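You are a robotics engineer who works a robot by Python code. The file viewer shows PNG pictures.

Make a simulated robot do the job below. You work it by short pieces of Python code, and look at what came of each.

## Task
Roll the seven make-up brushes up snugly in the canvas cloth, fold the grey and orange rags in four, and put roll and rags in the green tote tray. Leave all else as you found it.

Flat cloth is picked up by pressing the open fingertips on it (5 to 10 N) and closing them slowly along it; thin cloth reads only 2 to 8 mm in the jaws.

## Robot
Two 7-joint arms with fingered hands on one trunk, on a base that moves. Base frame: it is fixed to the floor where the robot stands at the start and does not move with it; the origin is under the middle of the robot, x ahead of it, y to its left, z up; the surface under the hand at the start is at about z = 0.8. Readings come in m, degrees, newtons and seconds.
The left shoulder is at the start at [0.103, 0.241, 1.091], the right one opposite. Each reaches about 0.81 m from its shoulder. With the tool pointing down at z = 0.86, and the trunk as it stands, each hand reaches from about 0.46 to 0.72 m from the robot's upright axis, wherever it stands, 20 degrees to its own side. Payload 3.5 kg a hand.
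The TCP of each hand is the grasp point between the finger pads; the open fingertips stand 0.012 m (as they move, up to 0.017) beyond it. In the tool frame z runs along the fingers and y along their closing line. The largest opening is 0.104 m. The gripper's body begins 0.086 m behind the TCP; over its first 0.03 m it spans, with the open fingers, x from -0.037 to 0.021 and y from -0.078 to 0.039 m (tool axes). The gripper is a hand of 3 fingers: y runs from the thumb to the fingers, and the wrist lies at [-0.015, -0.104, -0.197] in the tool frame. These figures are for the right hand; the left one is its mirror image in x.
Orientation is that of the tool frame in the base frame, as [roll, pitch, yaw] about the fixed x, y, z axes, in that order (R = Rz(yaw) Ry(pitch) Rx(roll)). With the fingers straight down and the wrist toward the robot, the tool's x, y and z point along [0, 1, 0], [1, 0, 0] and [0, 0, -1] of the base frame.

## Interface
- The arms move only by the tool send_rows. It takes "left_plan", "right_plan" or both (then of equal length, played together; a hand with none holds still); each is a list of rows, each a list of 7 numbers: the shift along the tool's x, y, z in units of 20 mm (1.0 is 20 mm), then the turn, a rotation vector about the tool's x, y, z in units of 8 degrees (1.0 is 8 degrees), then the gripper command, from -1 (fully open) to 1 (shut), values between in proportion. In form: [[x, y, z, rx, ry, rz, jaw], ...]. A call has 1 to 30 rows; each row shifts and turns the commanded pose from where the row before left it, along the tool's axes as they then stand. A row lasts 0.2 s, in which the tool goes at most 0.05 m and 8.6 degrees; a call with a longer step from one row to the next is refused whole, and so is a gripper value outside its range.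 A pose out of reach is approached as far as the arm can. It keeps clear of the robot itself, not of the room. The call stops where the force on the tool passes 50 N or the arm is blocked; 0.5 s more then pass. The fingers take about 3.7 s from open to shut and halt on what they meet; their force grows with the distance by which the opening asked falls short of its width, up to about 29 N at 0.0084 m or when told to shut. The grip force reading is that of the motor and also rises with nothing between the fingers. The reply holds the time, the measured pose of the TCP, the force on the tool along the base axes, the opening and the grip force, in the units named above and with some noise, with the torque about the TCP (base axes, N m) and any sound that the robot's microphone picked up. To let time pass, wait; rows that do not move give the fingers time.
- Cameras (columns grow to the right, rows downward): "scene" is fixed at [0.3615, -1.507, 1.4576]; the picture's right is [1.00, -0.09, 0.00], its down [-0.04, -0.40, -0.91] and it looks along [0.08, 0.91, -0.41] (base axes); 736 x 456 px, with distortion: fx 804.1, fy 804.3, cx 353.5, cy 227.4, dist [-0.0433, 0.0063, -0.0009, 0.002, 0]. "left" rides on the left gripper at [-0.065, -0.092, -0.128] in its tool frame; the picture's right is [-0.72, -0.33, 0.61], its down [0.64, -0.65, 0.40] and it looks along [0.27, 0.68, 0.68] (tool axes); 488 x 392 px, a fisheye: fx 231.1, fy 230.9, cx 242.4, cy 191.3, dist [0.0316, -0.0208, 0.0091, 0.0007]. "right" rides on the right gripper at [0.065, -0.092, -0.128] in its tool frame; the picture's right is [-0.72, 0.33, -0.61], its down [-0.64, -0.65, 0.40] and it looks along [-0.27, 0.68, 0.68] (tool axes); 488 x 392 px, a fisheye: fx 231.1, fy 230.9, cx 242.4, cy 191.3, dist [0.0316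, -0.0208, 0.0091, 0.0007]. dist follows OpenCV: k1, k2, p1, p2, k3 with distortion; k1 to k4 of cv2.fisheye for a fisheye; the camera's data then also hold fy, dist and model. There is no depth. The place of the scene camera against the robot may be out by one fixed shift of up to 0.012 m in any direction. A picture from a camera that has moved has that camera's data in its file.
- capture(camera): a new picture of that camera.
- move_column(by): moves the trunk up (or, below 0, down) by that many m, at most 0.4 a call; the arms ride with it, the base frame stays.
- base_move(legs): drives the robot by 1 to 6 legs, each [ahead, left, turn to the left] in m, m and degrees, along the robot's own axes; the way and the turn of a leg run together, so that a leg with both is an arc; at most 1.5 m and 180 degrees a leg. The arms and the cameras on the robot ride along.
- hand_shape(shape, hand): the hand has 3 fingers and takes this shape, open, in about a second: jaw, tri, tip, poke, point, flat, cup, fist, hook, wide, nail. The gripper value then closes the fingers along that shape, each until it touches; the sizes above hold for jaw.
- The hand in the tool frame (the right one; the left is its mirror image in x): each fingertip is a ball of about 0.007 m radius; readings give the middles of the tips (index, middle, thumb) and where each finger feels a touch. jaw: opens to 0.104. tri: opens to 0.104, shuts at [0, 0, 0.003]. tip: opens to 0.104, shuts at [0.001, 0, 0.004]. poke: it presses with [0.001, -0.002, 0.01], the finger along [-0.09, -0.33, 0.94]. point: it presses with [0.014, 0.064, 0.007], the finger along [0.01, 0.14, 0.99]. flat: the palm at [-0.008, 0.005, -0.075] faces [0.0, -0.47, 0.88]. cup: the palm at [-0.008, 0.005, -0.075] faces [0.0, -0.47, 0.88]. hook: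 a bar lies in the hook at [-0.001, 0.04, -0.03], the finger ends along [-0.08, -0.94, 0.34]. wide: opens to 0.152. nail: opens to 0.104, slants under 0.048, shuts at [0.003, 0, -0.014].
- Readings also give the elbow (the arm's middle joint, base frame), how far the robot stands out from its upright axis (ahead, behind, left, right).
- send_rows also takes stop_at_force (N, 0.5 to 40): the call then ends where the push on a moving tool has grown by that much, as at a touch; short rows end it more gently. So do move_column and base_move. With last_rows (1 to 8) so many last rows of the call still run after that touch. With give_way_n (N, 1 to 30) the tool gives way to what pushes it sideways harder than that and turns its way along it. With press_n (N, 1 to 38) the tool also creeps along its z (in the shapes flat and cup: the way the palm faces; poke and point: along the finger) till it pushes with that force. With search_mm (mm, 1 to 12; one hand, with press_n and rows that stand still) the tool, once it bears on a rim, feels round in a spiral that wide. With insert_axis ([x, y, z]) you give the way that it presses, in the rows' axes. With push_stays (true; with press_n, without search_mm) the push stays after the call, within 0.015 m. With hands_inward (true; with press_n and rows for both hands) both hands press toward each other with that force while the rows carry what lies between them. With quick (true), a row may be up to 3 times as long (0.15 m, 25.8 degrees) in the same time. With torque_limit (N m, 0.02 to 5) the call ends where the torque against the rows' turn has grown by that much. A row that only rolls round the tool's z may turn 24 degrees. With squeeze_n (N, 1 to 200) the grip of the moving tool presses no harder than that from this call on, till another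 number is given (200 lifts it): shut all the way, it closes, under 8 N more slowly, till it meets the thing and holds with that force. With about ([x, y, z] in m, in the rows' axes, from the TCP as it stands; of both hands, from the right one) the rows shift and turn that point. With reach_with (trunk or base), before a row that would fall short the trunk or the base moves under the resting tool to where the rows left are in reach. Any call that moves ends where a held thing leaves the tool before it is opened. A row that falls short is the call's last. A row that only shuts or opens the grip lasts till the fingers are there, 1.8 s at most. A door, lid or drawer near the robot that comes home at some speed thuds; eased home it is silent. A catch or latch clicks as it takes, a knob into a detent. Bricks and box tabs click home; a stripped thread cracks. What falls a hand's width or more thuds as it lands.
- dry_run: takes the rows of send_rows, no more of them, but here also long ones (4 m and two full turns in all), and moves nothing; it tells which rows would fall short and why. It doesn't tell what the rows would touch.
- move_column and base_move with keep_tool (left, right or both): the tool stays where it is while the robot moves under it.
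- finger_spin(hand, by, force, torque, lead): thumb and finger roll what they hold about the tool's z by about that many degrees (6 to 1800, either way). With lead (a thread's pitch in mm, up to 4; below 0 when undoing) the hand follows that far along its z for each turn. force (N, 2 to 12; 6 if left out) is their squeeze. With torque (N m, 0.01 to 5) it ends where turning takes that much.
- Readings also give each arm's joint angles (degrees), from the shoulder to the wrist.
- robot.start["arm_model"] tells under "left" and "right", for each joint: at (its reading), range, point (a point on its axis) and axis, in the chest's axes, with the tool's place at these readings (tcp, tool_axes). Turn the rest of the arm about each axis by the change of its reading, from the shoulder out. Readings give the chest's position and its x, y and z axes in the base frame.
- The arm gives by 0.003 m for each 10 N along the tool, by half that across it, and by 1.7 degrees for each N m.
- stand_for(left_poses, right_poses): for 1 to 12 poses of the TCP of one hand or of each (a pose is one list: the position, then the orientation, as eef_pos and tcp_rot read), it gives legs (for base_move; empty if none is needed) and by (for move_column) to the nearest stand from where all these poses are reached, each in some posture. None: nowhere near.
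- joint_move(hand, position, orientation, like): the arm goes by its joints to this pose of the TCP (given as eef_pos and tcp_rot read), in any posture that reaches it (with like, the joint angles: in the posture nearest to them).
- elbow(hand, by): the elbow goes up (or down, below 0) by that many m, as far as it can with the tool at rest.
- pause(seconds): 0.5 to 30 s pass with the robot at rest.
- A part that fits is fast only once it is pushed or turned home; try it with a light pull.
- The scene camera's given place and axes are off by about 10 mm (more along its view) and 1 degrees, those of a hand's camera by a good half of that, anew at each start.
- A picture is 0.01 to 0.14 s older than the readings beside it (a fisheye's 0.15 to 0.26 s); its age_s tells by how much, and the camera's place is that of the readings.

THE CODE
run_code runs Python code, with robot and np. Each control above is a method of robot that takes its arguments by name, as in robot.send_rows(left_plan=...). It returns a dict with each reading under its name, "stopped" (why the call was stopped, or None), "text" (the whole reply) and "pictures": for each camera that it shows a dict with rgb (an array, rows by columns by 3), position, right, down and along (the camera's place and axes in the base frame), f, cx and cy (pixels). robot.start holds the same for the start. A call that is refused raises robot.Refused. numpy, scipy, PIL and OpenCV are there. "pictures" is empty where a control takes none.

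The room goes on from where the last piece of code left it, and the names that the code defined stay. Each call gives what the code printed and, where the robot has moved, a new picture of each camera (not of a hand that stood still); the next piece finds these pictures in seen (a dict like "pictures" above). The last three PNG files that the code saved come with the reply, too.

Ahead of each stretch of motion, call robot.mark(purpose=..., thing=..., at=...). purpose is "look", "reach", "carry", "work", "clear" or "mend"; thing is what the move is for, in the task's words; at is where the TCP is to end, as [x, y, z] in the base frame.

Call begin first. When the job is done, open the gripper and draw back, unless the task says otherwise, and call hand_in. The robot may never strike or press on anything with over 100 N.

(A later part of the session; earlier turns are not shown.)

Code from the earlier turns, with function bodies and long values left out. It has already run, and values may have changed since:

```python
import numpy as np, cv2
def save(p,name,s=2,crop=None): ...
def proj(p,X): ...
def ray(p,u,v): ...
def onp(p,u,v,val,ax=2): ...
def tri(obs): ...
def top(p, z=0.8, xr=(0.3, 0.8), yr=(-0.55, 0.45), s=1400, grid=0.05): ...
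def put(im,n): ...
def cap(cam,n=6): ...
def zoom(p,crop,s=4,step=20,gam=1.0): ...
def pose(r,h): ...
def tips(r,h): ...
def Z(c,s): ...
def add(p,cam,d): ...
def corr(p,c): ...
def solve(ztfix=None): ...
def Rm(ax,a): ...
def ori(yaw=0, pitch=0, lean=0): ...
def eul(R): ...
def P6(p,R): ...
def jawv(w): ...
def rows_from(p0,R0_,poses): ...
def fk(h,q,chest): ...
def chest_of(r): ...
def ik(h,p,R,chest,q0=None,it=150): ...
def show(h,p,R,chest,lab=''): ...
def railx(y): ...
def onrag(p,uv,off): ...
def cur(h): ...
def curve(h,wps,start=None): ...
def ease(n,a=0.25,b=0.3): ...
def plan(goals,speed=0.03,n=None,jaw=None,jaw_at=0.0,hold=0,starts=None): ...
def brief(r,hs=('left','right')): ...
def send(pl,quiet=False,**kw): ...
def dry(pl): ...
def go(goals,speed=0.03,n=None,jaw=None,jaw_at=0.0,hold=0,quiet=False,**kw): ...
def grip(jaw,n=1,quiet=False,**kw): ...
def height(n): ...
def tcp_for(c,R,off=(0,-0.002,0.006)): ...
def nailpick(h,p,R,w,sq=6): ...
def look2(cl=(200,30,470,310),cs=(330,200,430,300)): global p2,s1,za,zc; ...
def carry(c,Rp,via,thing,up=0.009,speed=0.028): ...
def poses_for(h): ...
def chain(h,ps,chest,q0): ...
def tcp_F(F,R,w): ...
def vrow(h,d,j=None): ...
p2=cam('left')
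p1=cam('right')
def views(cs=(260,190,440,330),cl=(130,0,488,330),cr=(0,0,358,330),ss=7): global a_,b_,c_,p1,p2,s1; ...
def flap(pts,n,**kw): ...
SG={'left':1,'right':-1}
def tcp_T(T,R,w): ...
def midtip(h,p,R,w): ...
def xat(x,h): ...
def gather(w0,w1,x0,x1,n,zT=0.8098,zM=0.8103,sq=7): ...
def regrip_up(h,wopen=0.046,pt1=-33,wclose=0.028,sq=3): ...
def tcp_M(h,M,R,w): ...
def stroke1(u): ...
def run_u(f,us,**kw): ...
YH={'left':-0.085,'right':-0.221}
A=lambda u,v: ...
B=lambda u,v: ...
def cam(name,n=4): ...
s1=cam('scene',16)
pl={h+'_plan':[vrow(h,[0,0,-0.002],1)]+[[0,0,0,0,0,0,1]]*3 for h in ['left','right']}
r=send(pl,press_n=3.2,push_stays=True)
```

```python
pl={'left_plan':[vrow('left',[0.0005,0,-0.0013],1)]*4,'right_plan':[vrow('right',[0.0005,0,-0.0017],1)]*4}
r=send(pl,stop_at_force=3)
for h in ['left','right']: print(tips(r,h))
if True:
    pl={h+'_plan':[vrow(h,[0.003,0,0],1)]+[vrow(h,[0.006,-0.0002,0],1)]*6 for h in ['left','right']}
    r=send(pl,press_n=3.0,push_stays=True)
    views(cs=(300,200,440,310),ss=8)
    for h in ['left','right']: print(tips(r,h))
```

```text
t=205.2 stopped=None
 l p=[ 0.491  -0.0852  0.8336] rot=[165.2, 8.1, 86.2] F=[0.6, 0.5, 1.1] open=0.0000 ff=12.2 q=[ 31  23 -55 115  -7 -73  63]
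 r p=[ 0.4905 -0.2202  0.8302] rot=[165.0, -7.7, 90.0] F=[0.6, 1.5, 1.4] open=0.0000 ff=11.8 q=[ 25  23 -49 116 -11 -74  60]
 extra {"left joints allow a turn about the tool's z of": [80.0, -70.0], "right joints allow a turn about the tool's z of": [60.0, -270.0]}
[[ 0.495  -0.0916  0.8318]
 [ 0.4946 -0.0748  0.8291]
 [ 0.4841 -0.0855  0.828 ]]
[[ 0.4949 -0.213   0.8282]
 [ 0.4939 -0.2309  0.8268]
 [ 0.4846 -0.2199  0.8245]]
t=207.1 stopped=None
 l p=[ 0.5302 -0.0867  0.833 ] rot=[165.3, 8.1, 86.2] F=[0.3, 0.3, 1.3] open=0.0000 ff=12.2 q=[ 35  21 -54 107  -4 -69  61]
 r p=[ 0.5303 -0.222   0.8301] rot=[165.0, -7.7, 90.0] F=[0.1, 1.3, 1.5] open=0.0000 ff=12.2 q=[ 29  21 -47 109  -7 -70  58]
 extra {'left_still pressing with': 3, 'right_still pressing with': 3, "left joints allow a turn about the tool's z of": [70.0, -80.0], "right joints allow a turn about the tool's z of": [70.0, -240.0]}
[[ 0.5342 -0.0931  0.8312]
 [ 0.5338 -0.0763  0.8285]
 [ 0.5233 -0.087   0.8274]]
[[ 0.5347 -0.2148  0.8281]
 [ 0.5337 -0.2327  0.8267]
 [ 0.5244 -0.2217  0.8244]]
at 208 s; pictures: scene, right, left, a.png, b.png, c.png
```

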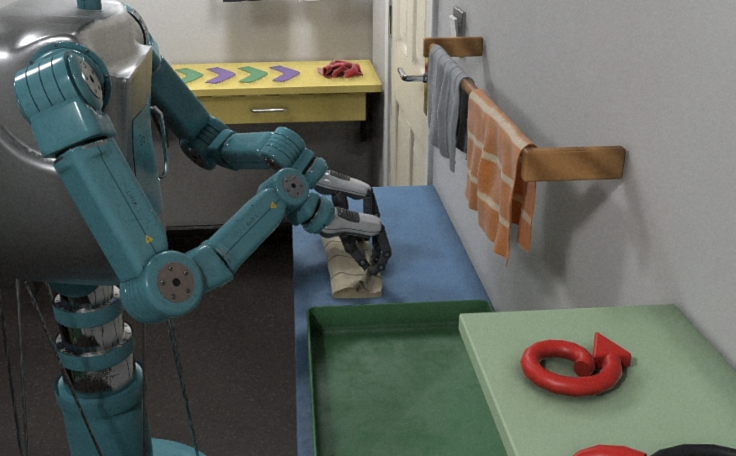

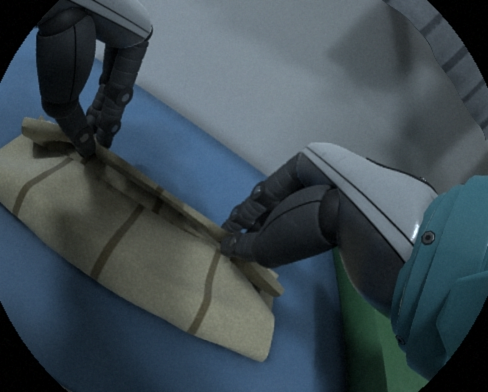

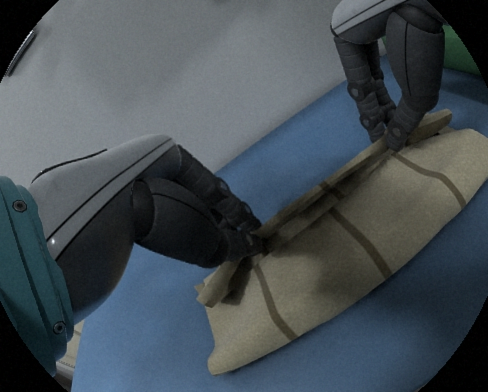

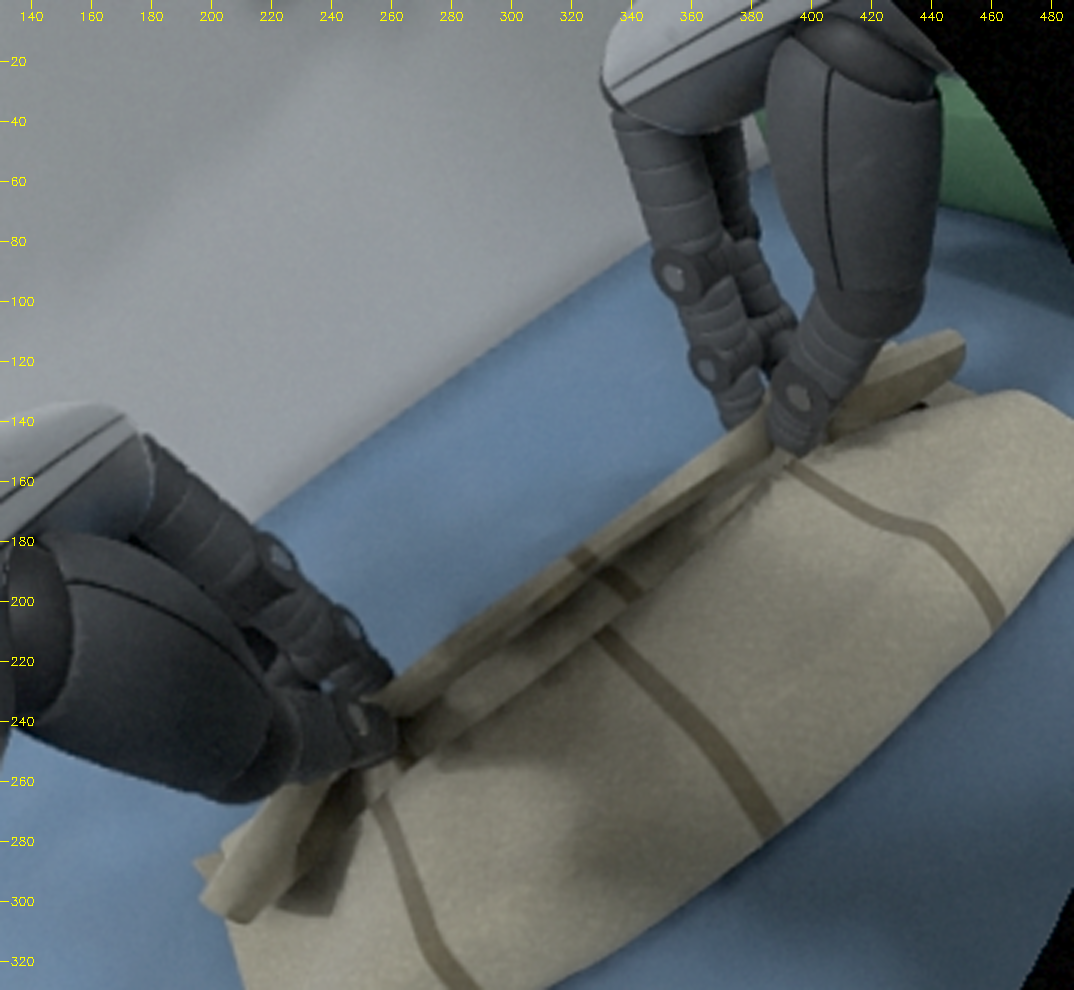

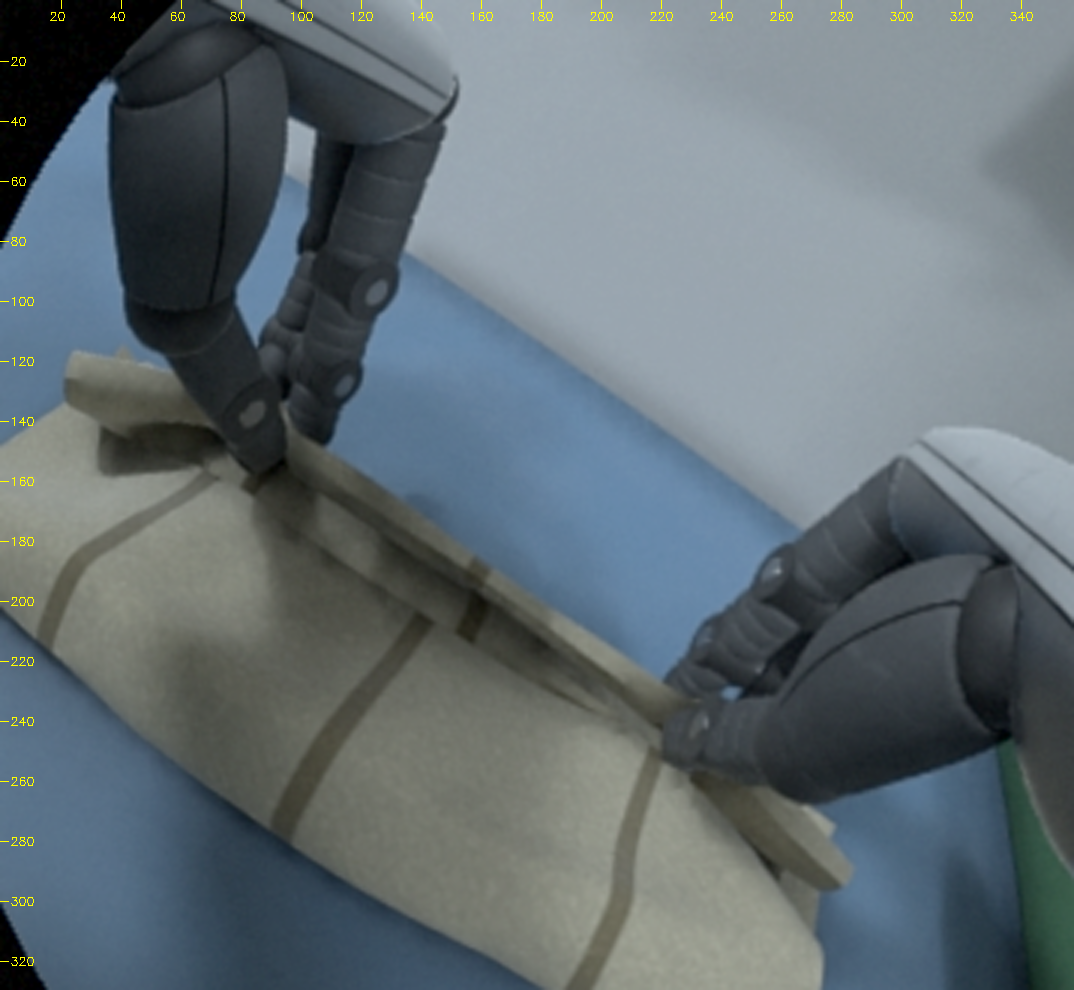

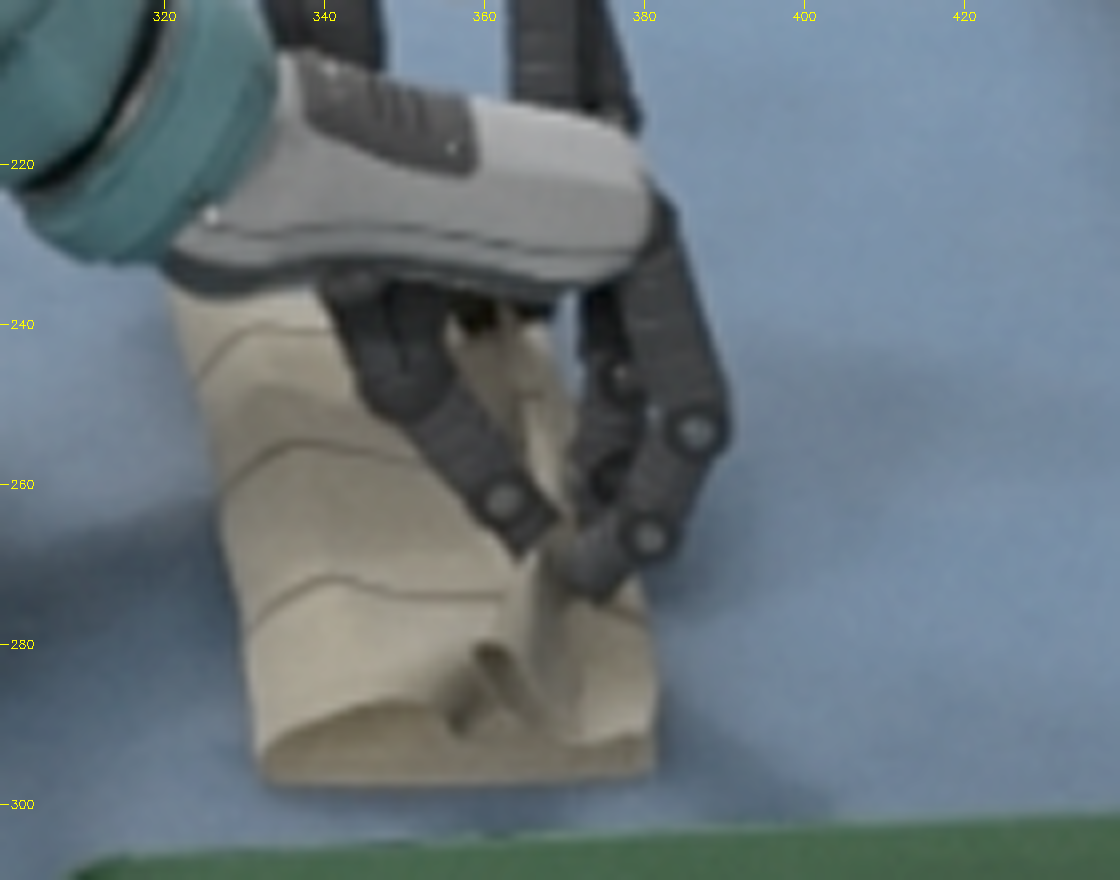

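```python
s1=cam('scene',16)
put(zoom(s1,(322,235,392,302),15,gam=0.9),'c.png')
cc=Z((322,235),15)
put(zoom(p2,(370,90,488,220),8,gam=0.8),'a.png'); put(zoom(p1,(0,100,130,230),8,gam=0.8),'b.png')
```

```text
at 212 s; pictures: c.png, a.png, b.png
```

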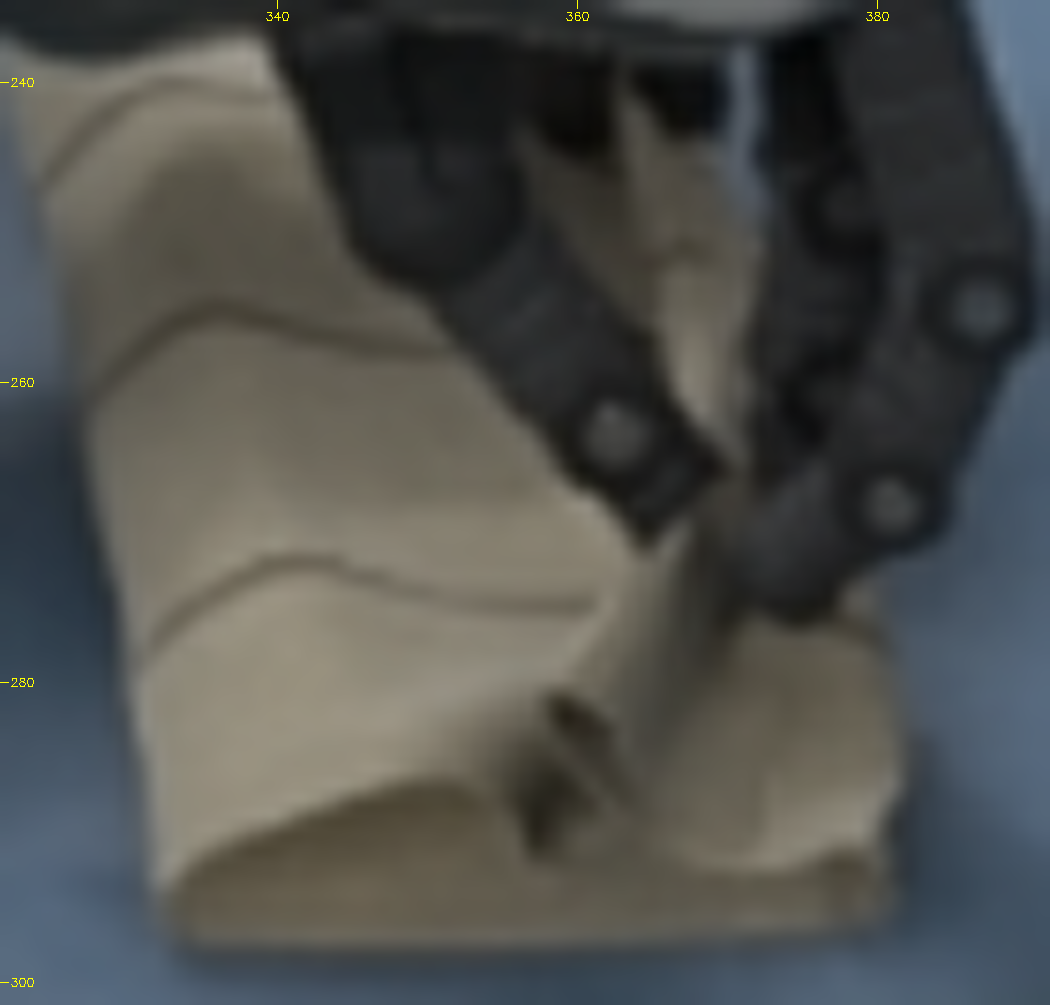

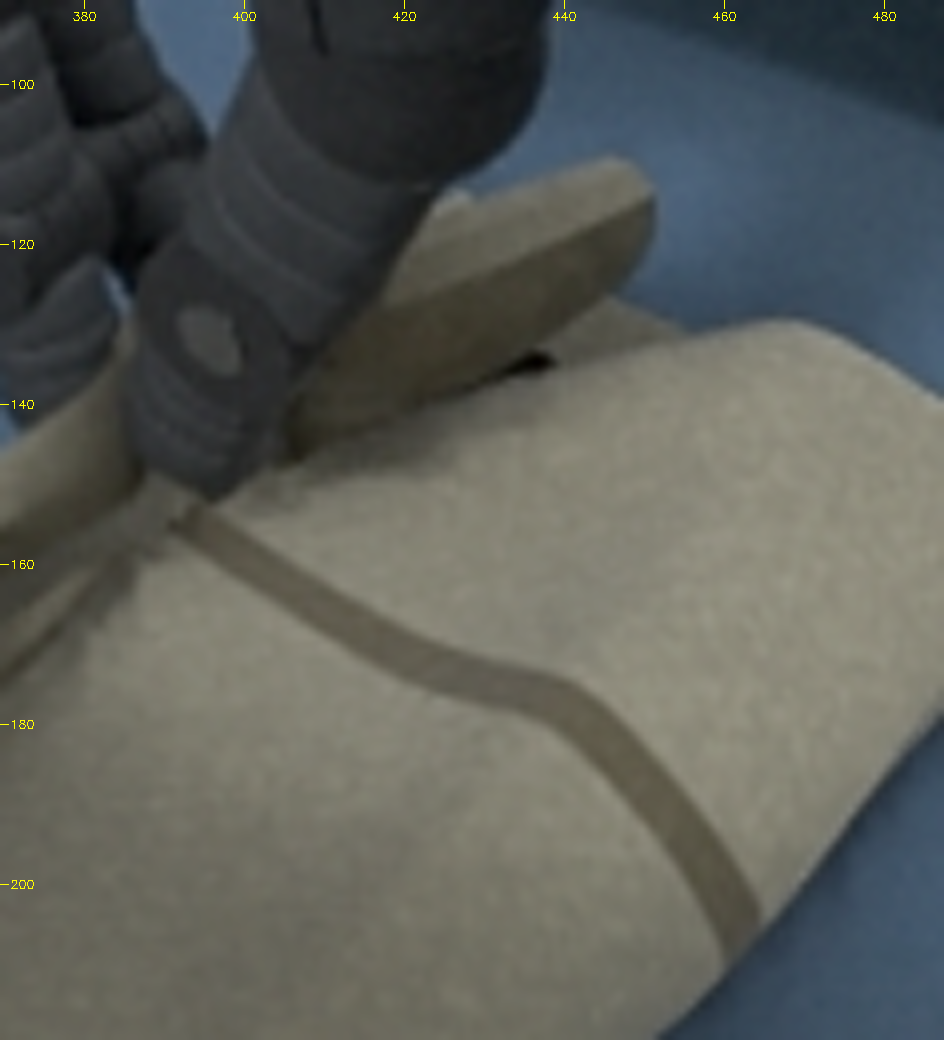

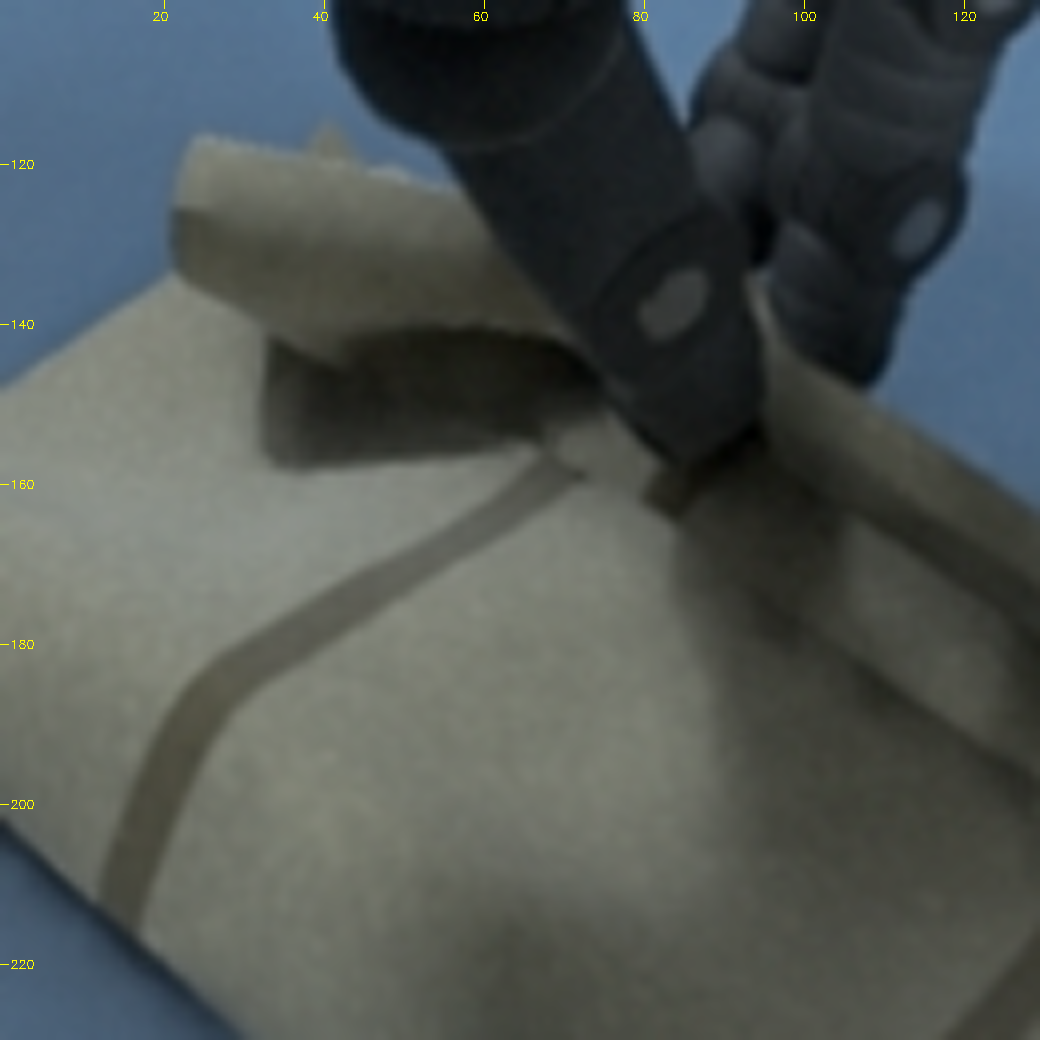

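```python
rr=robot.capture(camera='scene'); print([k for k in rr]); print(rr['text'][:900])
for z in [0.803,0.81,0.817]: print(onp(p2,436.5,134.5,z,2))
for nm,y,pts in [('mid',-0.149,[(90,410),(140,355),(205,316),(300,333),(400,352),(455,352)]),('right',-0.219,[(145,655),(200,600),(290,562),(380,585),(480,603),(595,605)]),('left',-0.082,[(45,190),(100,120),(170,83),(270,97)]),('rside',-0.28,[(170,900),(220,835),(330,800),(440,778),(500,805),(535,855),(700,870),(850,850),(885,900)])]:
    print(nm,[np.round(onp(s1,*cc(u,v),y,1)[[0,2]],4).tolist() for u,v in pts])
```

```text
['stopped', 'text', 'taken', 'pictures']
taken
[ 0.5188 -0.2655  0.803 ]
[ 0.513  -0.2584  0.81  ]
[ 0.5073 -0.2513  0.817 ]
mid [[0.4574, 0.8068], [0.4637, 0.8141], [0.4719, 0.819], [0.4837, 0.816], [0.4962, 0.8127], [0.5031, 0.8123]]
right [[0.4585, 0.8079], [0.4652, 0.8149], [0.476, 0.8193], [0.4867, 0.8156], [0.4987, 0.8125], [0.5125, 0.8115]]
left [[0.4567, 0.8064], [0.464, 0.8159], [0.4731, 0.8207], [0.4861, 0.818]]
rside [[0.4564, 0.8074], [0.4623, 0.8155], [0.475, 0.8192], [0.4876, 0.8213], [0.4945, 0.8174], [0.4985, 0.8107], [0.5176, 0.8076], [0.535, 0.8091], [0.5391, 0.8024]]
at 215 s; pictures: none, as the robot has not moved
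```

```python
robot.mark(purpose='work',thing='canvas cloth, roll the flap under the brushes',at=[0.56,-0.153,0.83])
goals={}
for h in ['left','right']:
    p,R=cur(h)
    goals[h]=[(p+np.array([-0.012,0.0004,0.008]),R),(p+np.array([-0.034,0.0012,0.008]),R),(p+np.array([-0.046,0.0016,0.002]),R)]
r=go(goals,speed=0.012)
pl={'left_plan':[vrow('left',[0.0002,0,-0.0016],1)]*5,'right_plan':[vrow('right',[0.0002,0,-0.0016],1)]*5}
r=send(pl,stop_at_force=3)
views(cs=(300,200,440,310),ss=8)
for h in ['left','right']: print(tips(r,h))
```

```text
t=216.9 stopped=None
 l p=[ 0.4877 -0.0867  0.8236] rot=[164.8, 7.8, 86.1] F=[1.3, 0.2, 6.3] open=0.0000 ff=12.0 q=[ 29  23 -56 114 -10 -72  63]
 r p=[ 0.485  -0.2195  0.8282] rot=[165.0, -7.7, 90.1] F=[1.0, 0.0, 1.6] open=0.0000 ff=12.0 q=[ 23  22 -48 117 -12 -73  59]
 extra {'left_touch': [None, None, [-0.0028, -0.0112, 0.0122]], "left joints allow a turn about the tool's z of": [70.0, -70.0], "right joints allow a turn about the tool's z of": [60.0, -280.0]}
t=218.1 stopped=stopped in row 3 (left hand): the force on the tool changed by as much as was asked; the commanded pose now lies on the row's line, as far along as the tool got
 l p=[ 0.4873 -0.0869  0.8235] rot=[165.0, 7.7, 86.1] F=[0.6, 0.7, 1.6] open=0.0000 ff=12.6 q=[ 29  23 -56 114 -10 -72  63]
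 r p=[ 0.485  -0.2195  0.826 ] rot=[165.0, -7.7, 90.1] F=[0.4, 1.2, 1.6] open=0.0000 ff=11.8 q=[ 23  22 -48 117 -12 -73  59]
 extra {"left joints allow a turn about the tool's z of": [70.0, -70.0], "right joints allow a turn about the tool's z of": [60.0, -280.0], 'stopped in row 3 (left hand)': "the force on the tool changed by as much as was asked; the commanded pose now lies on the row's line, as far along as the tool got"}
[[ 0.492  -0.094   0.8206]
 [ 0.492  -0.0762  0.8202]
 [ 0.4809 -0.0867  0.8187]]
[[ 0.4894 -0.2123  0.824 ]
 [ 0.4884 -0.2302  0.8226]
 [ 0.4791 -0.2192  0.8203]]
at 219 s; pictures: scene, right, left, a.png, b.png, c.png
```

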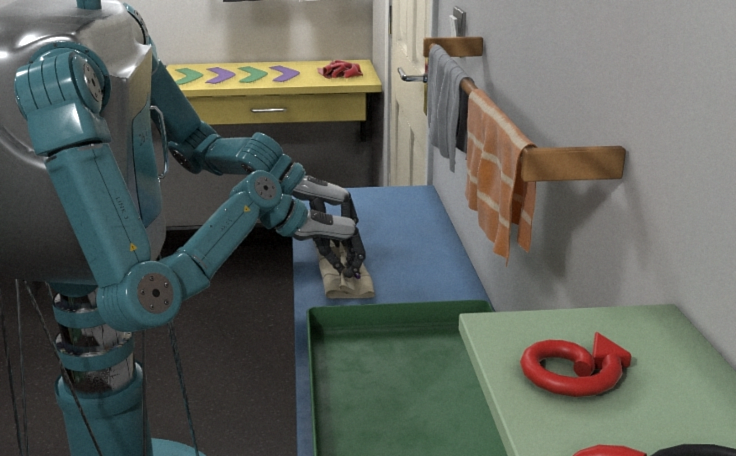

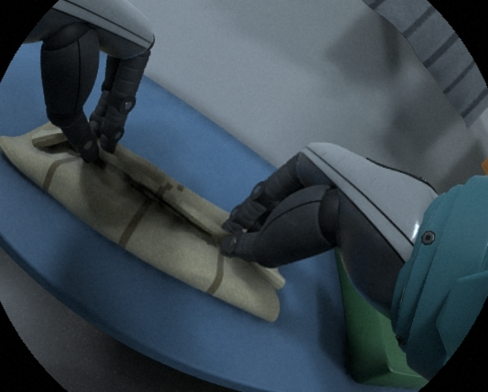

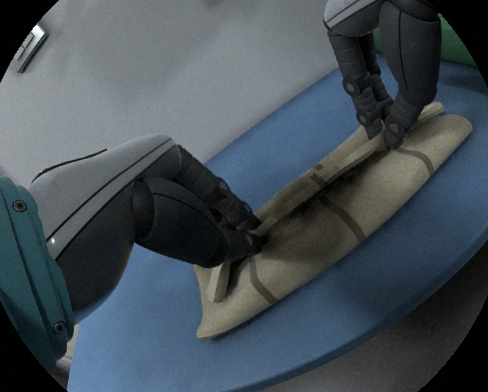

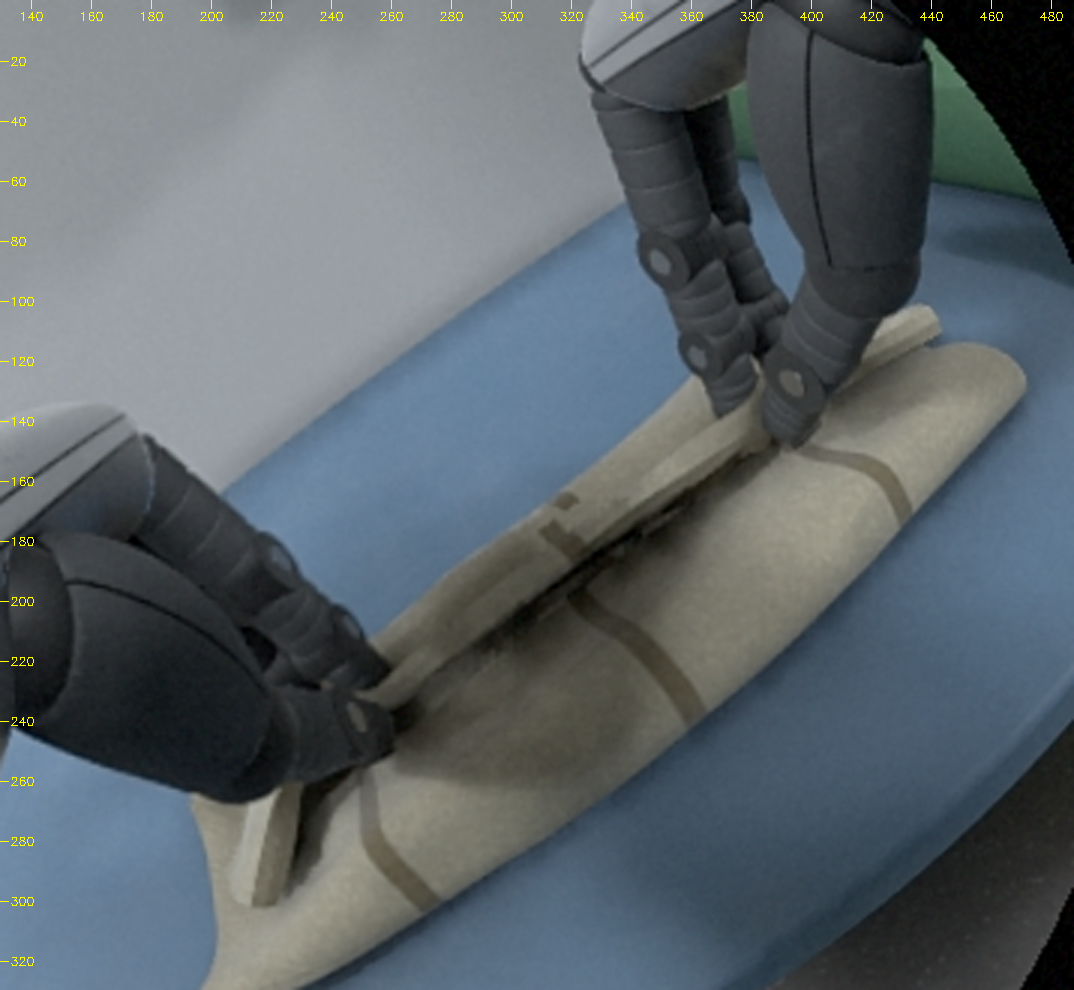

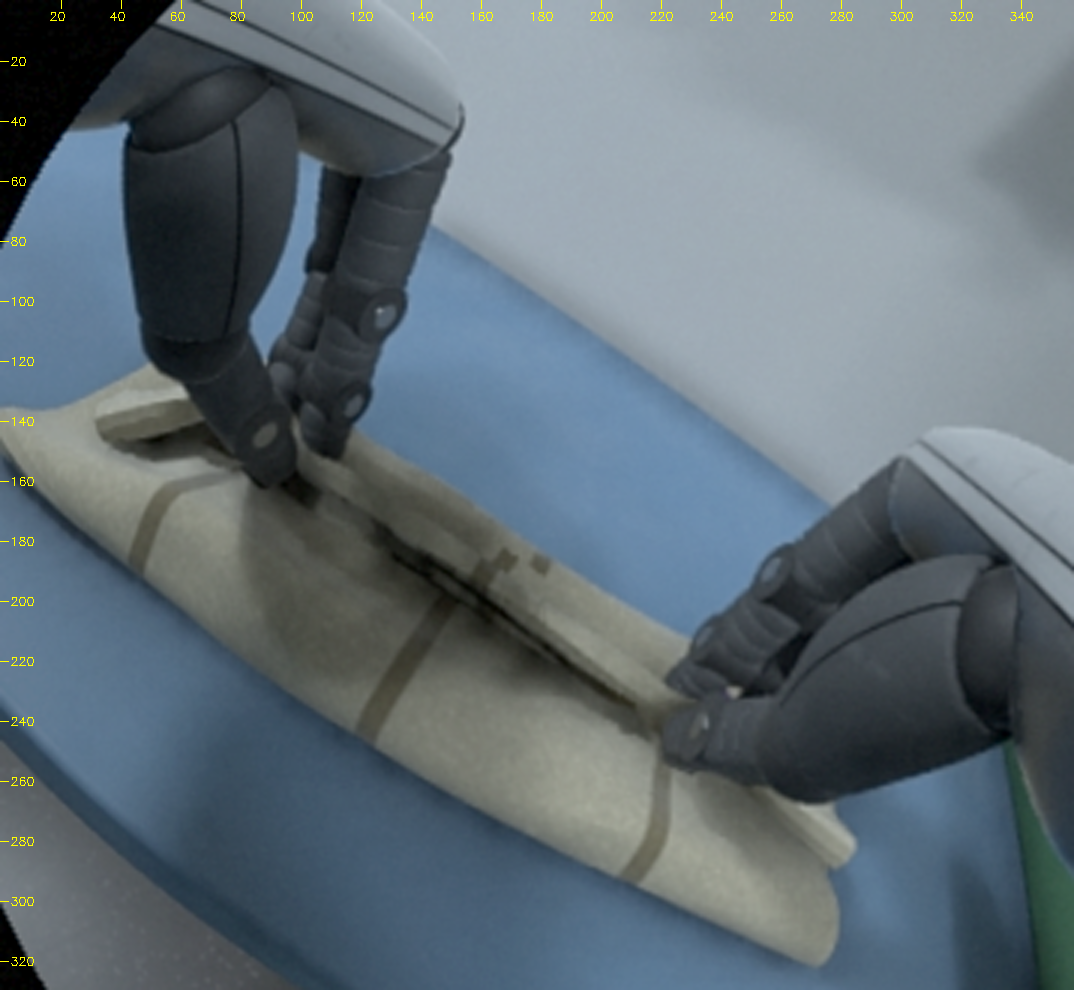

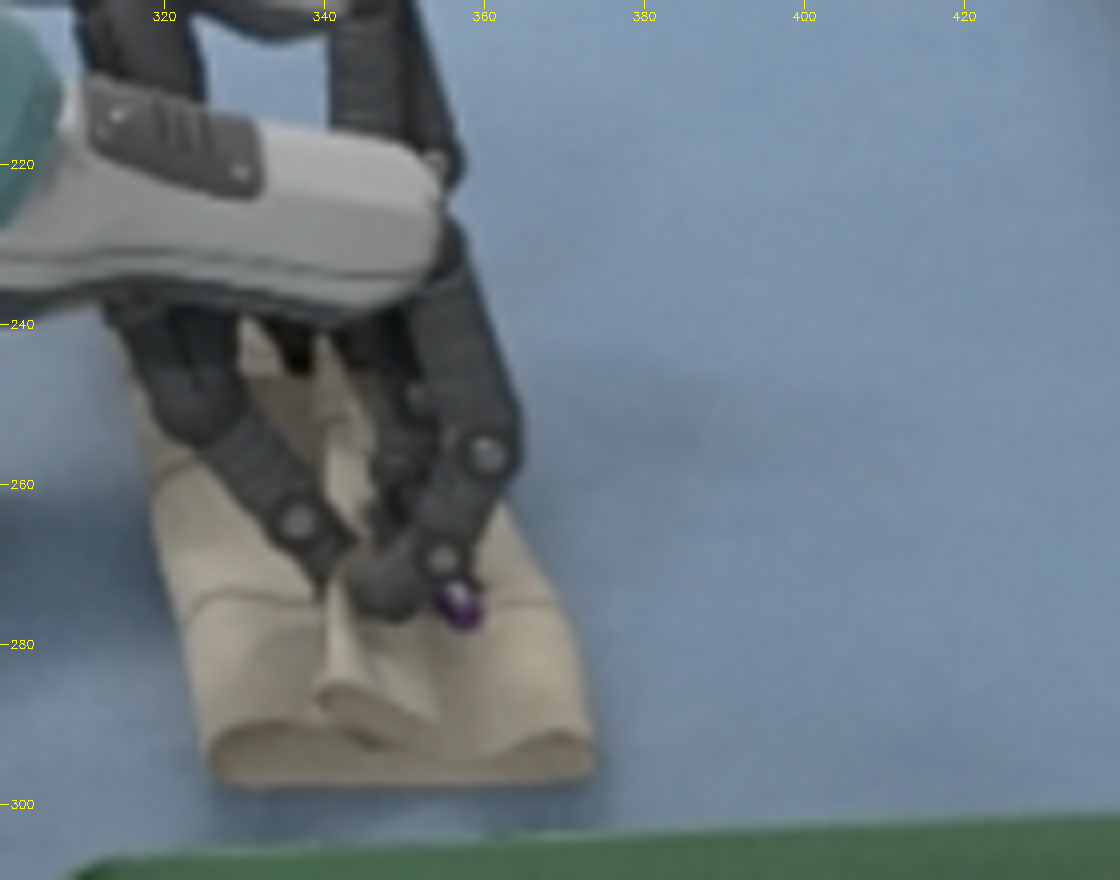

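```python
s1=cam('scene',16)
put(zoom(s1,(318,240,388,302),15,gam=0.9),'c.png')
cc=Z((318,240),15)
put(zoom(p2,(330,90,488,220),7,gam=0.8),'a.png'); put(zoom(p1,(180,180,320,330),7,gam=0.8),'b.png')
for z in [0.808,0.812,0.816]: print(onp(s1,357,275.5,z,2))
```

```text
[ 0.5056 -0.2139  0.808 ]
[ 0.5047 -0.2218  0.812 ]
[ 0.5038 -0.2297  0.816 ]
at 223 s; pictures: c.png, a.png, b.png
```

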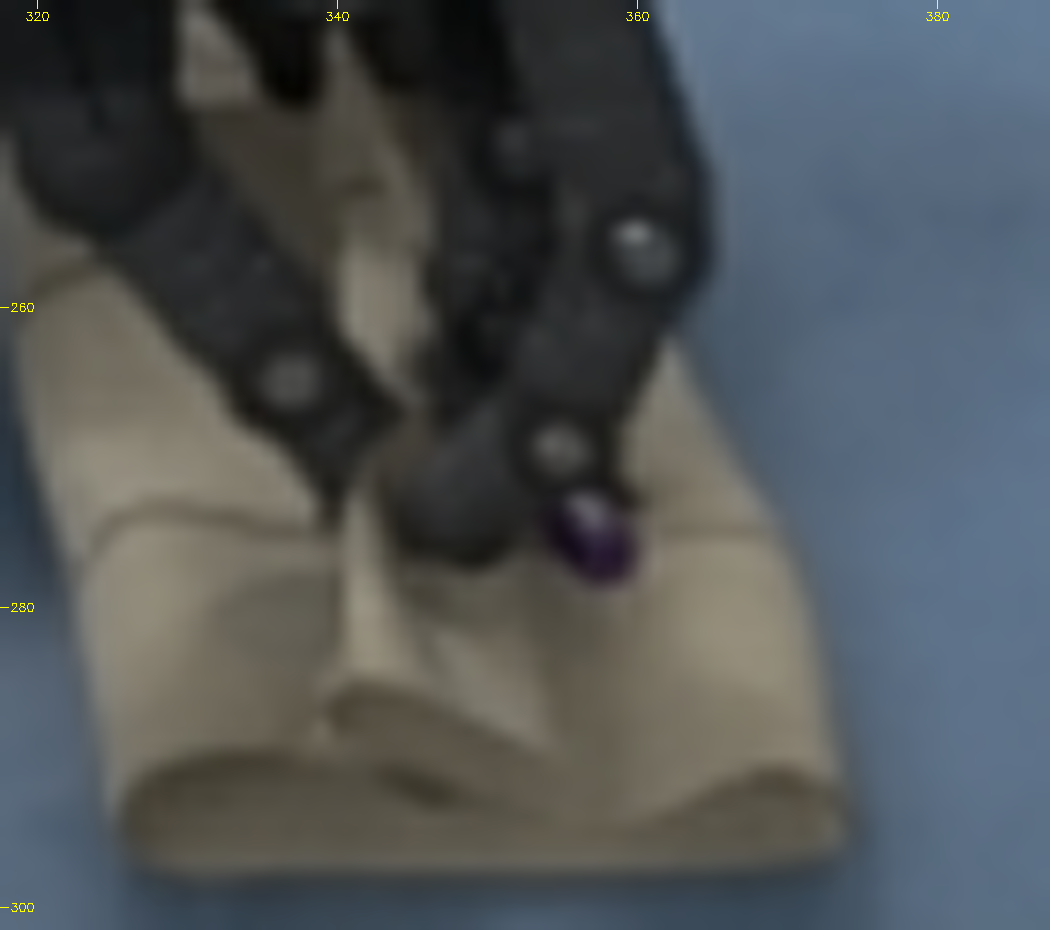

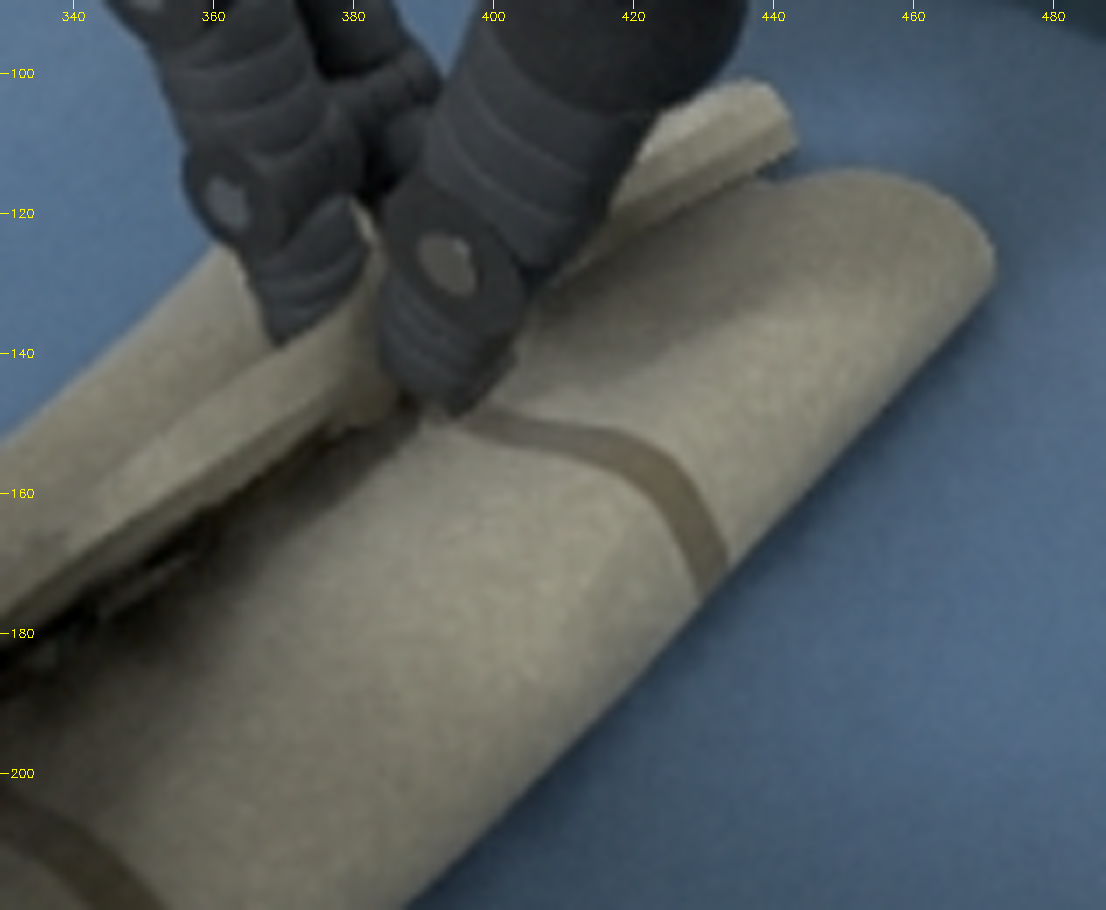

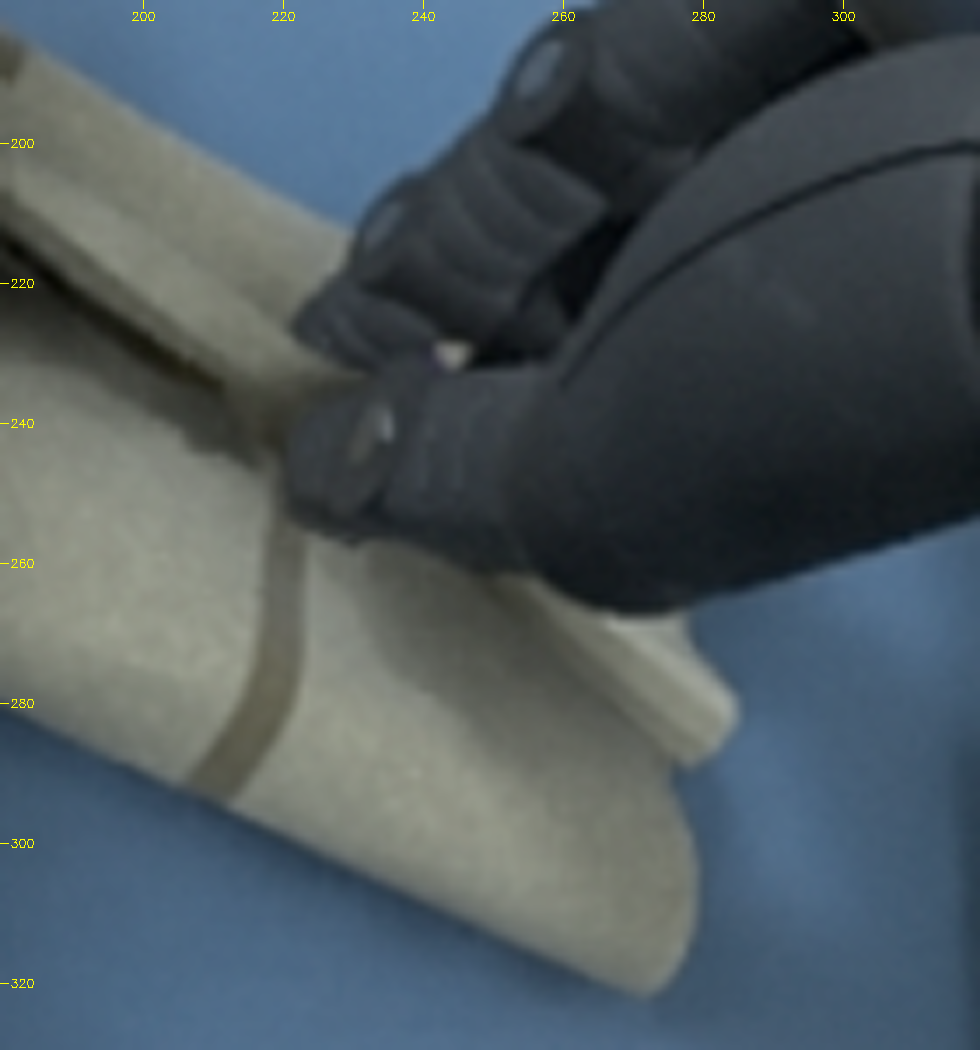

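```python
robot.mark(purpose='mend',thing='canvas cloth, lift the tail off the purple handle',at=[0.525,-0.16,0.856])
goals={}
for h in ['left','right']:
    p,R=cur(h)
    goals[h]=[(np.array([0.491,YH[h]-0.003,0.838]),ori(-2,-14,8*SG[h])),(np.array([0.505,YH[h]-0.008,0.851]),ori(-2,-11,8*SG[h])),(np.array([0.528,YH[h]-0.01,0.857]),ori(-2,-6,8*SG[h]))]
r=go(goals,speed=0.008)
views(cs=(305,200,425,310),ss=9)
```

```text
t=225.6 stopped=None
 l p=[ 0.5286 -0.0947  0.8566] rot=[173.7, 8.1, 86.8] F=[0.1, -1.6, 0.8] open=0.0000 ff=7.1 q=[ 40  17 -50 106   7 -80  55]
 r p=[ 0.5283 -0.2312  0.8566] rot=[174.1, -8.0, 88.9] F=[0.5, 3.4, 0.2] open=0.0000 ff=12.3 q=[ 34  20 -42 110   6 -81  51]
 extra {"left joints allow a turn about the tool's z of": [200.0, -70.0], "right joints allow a turn about the tool's z of": [70.0, -220.0]}
at 226 s; pictures: scene, right, left, a.png, b.png, c.png
```

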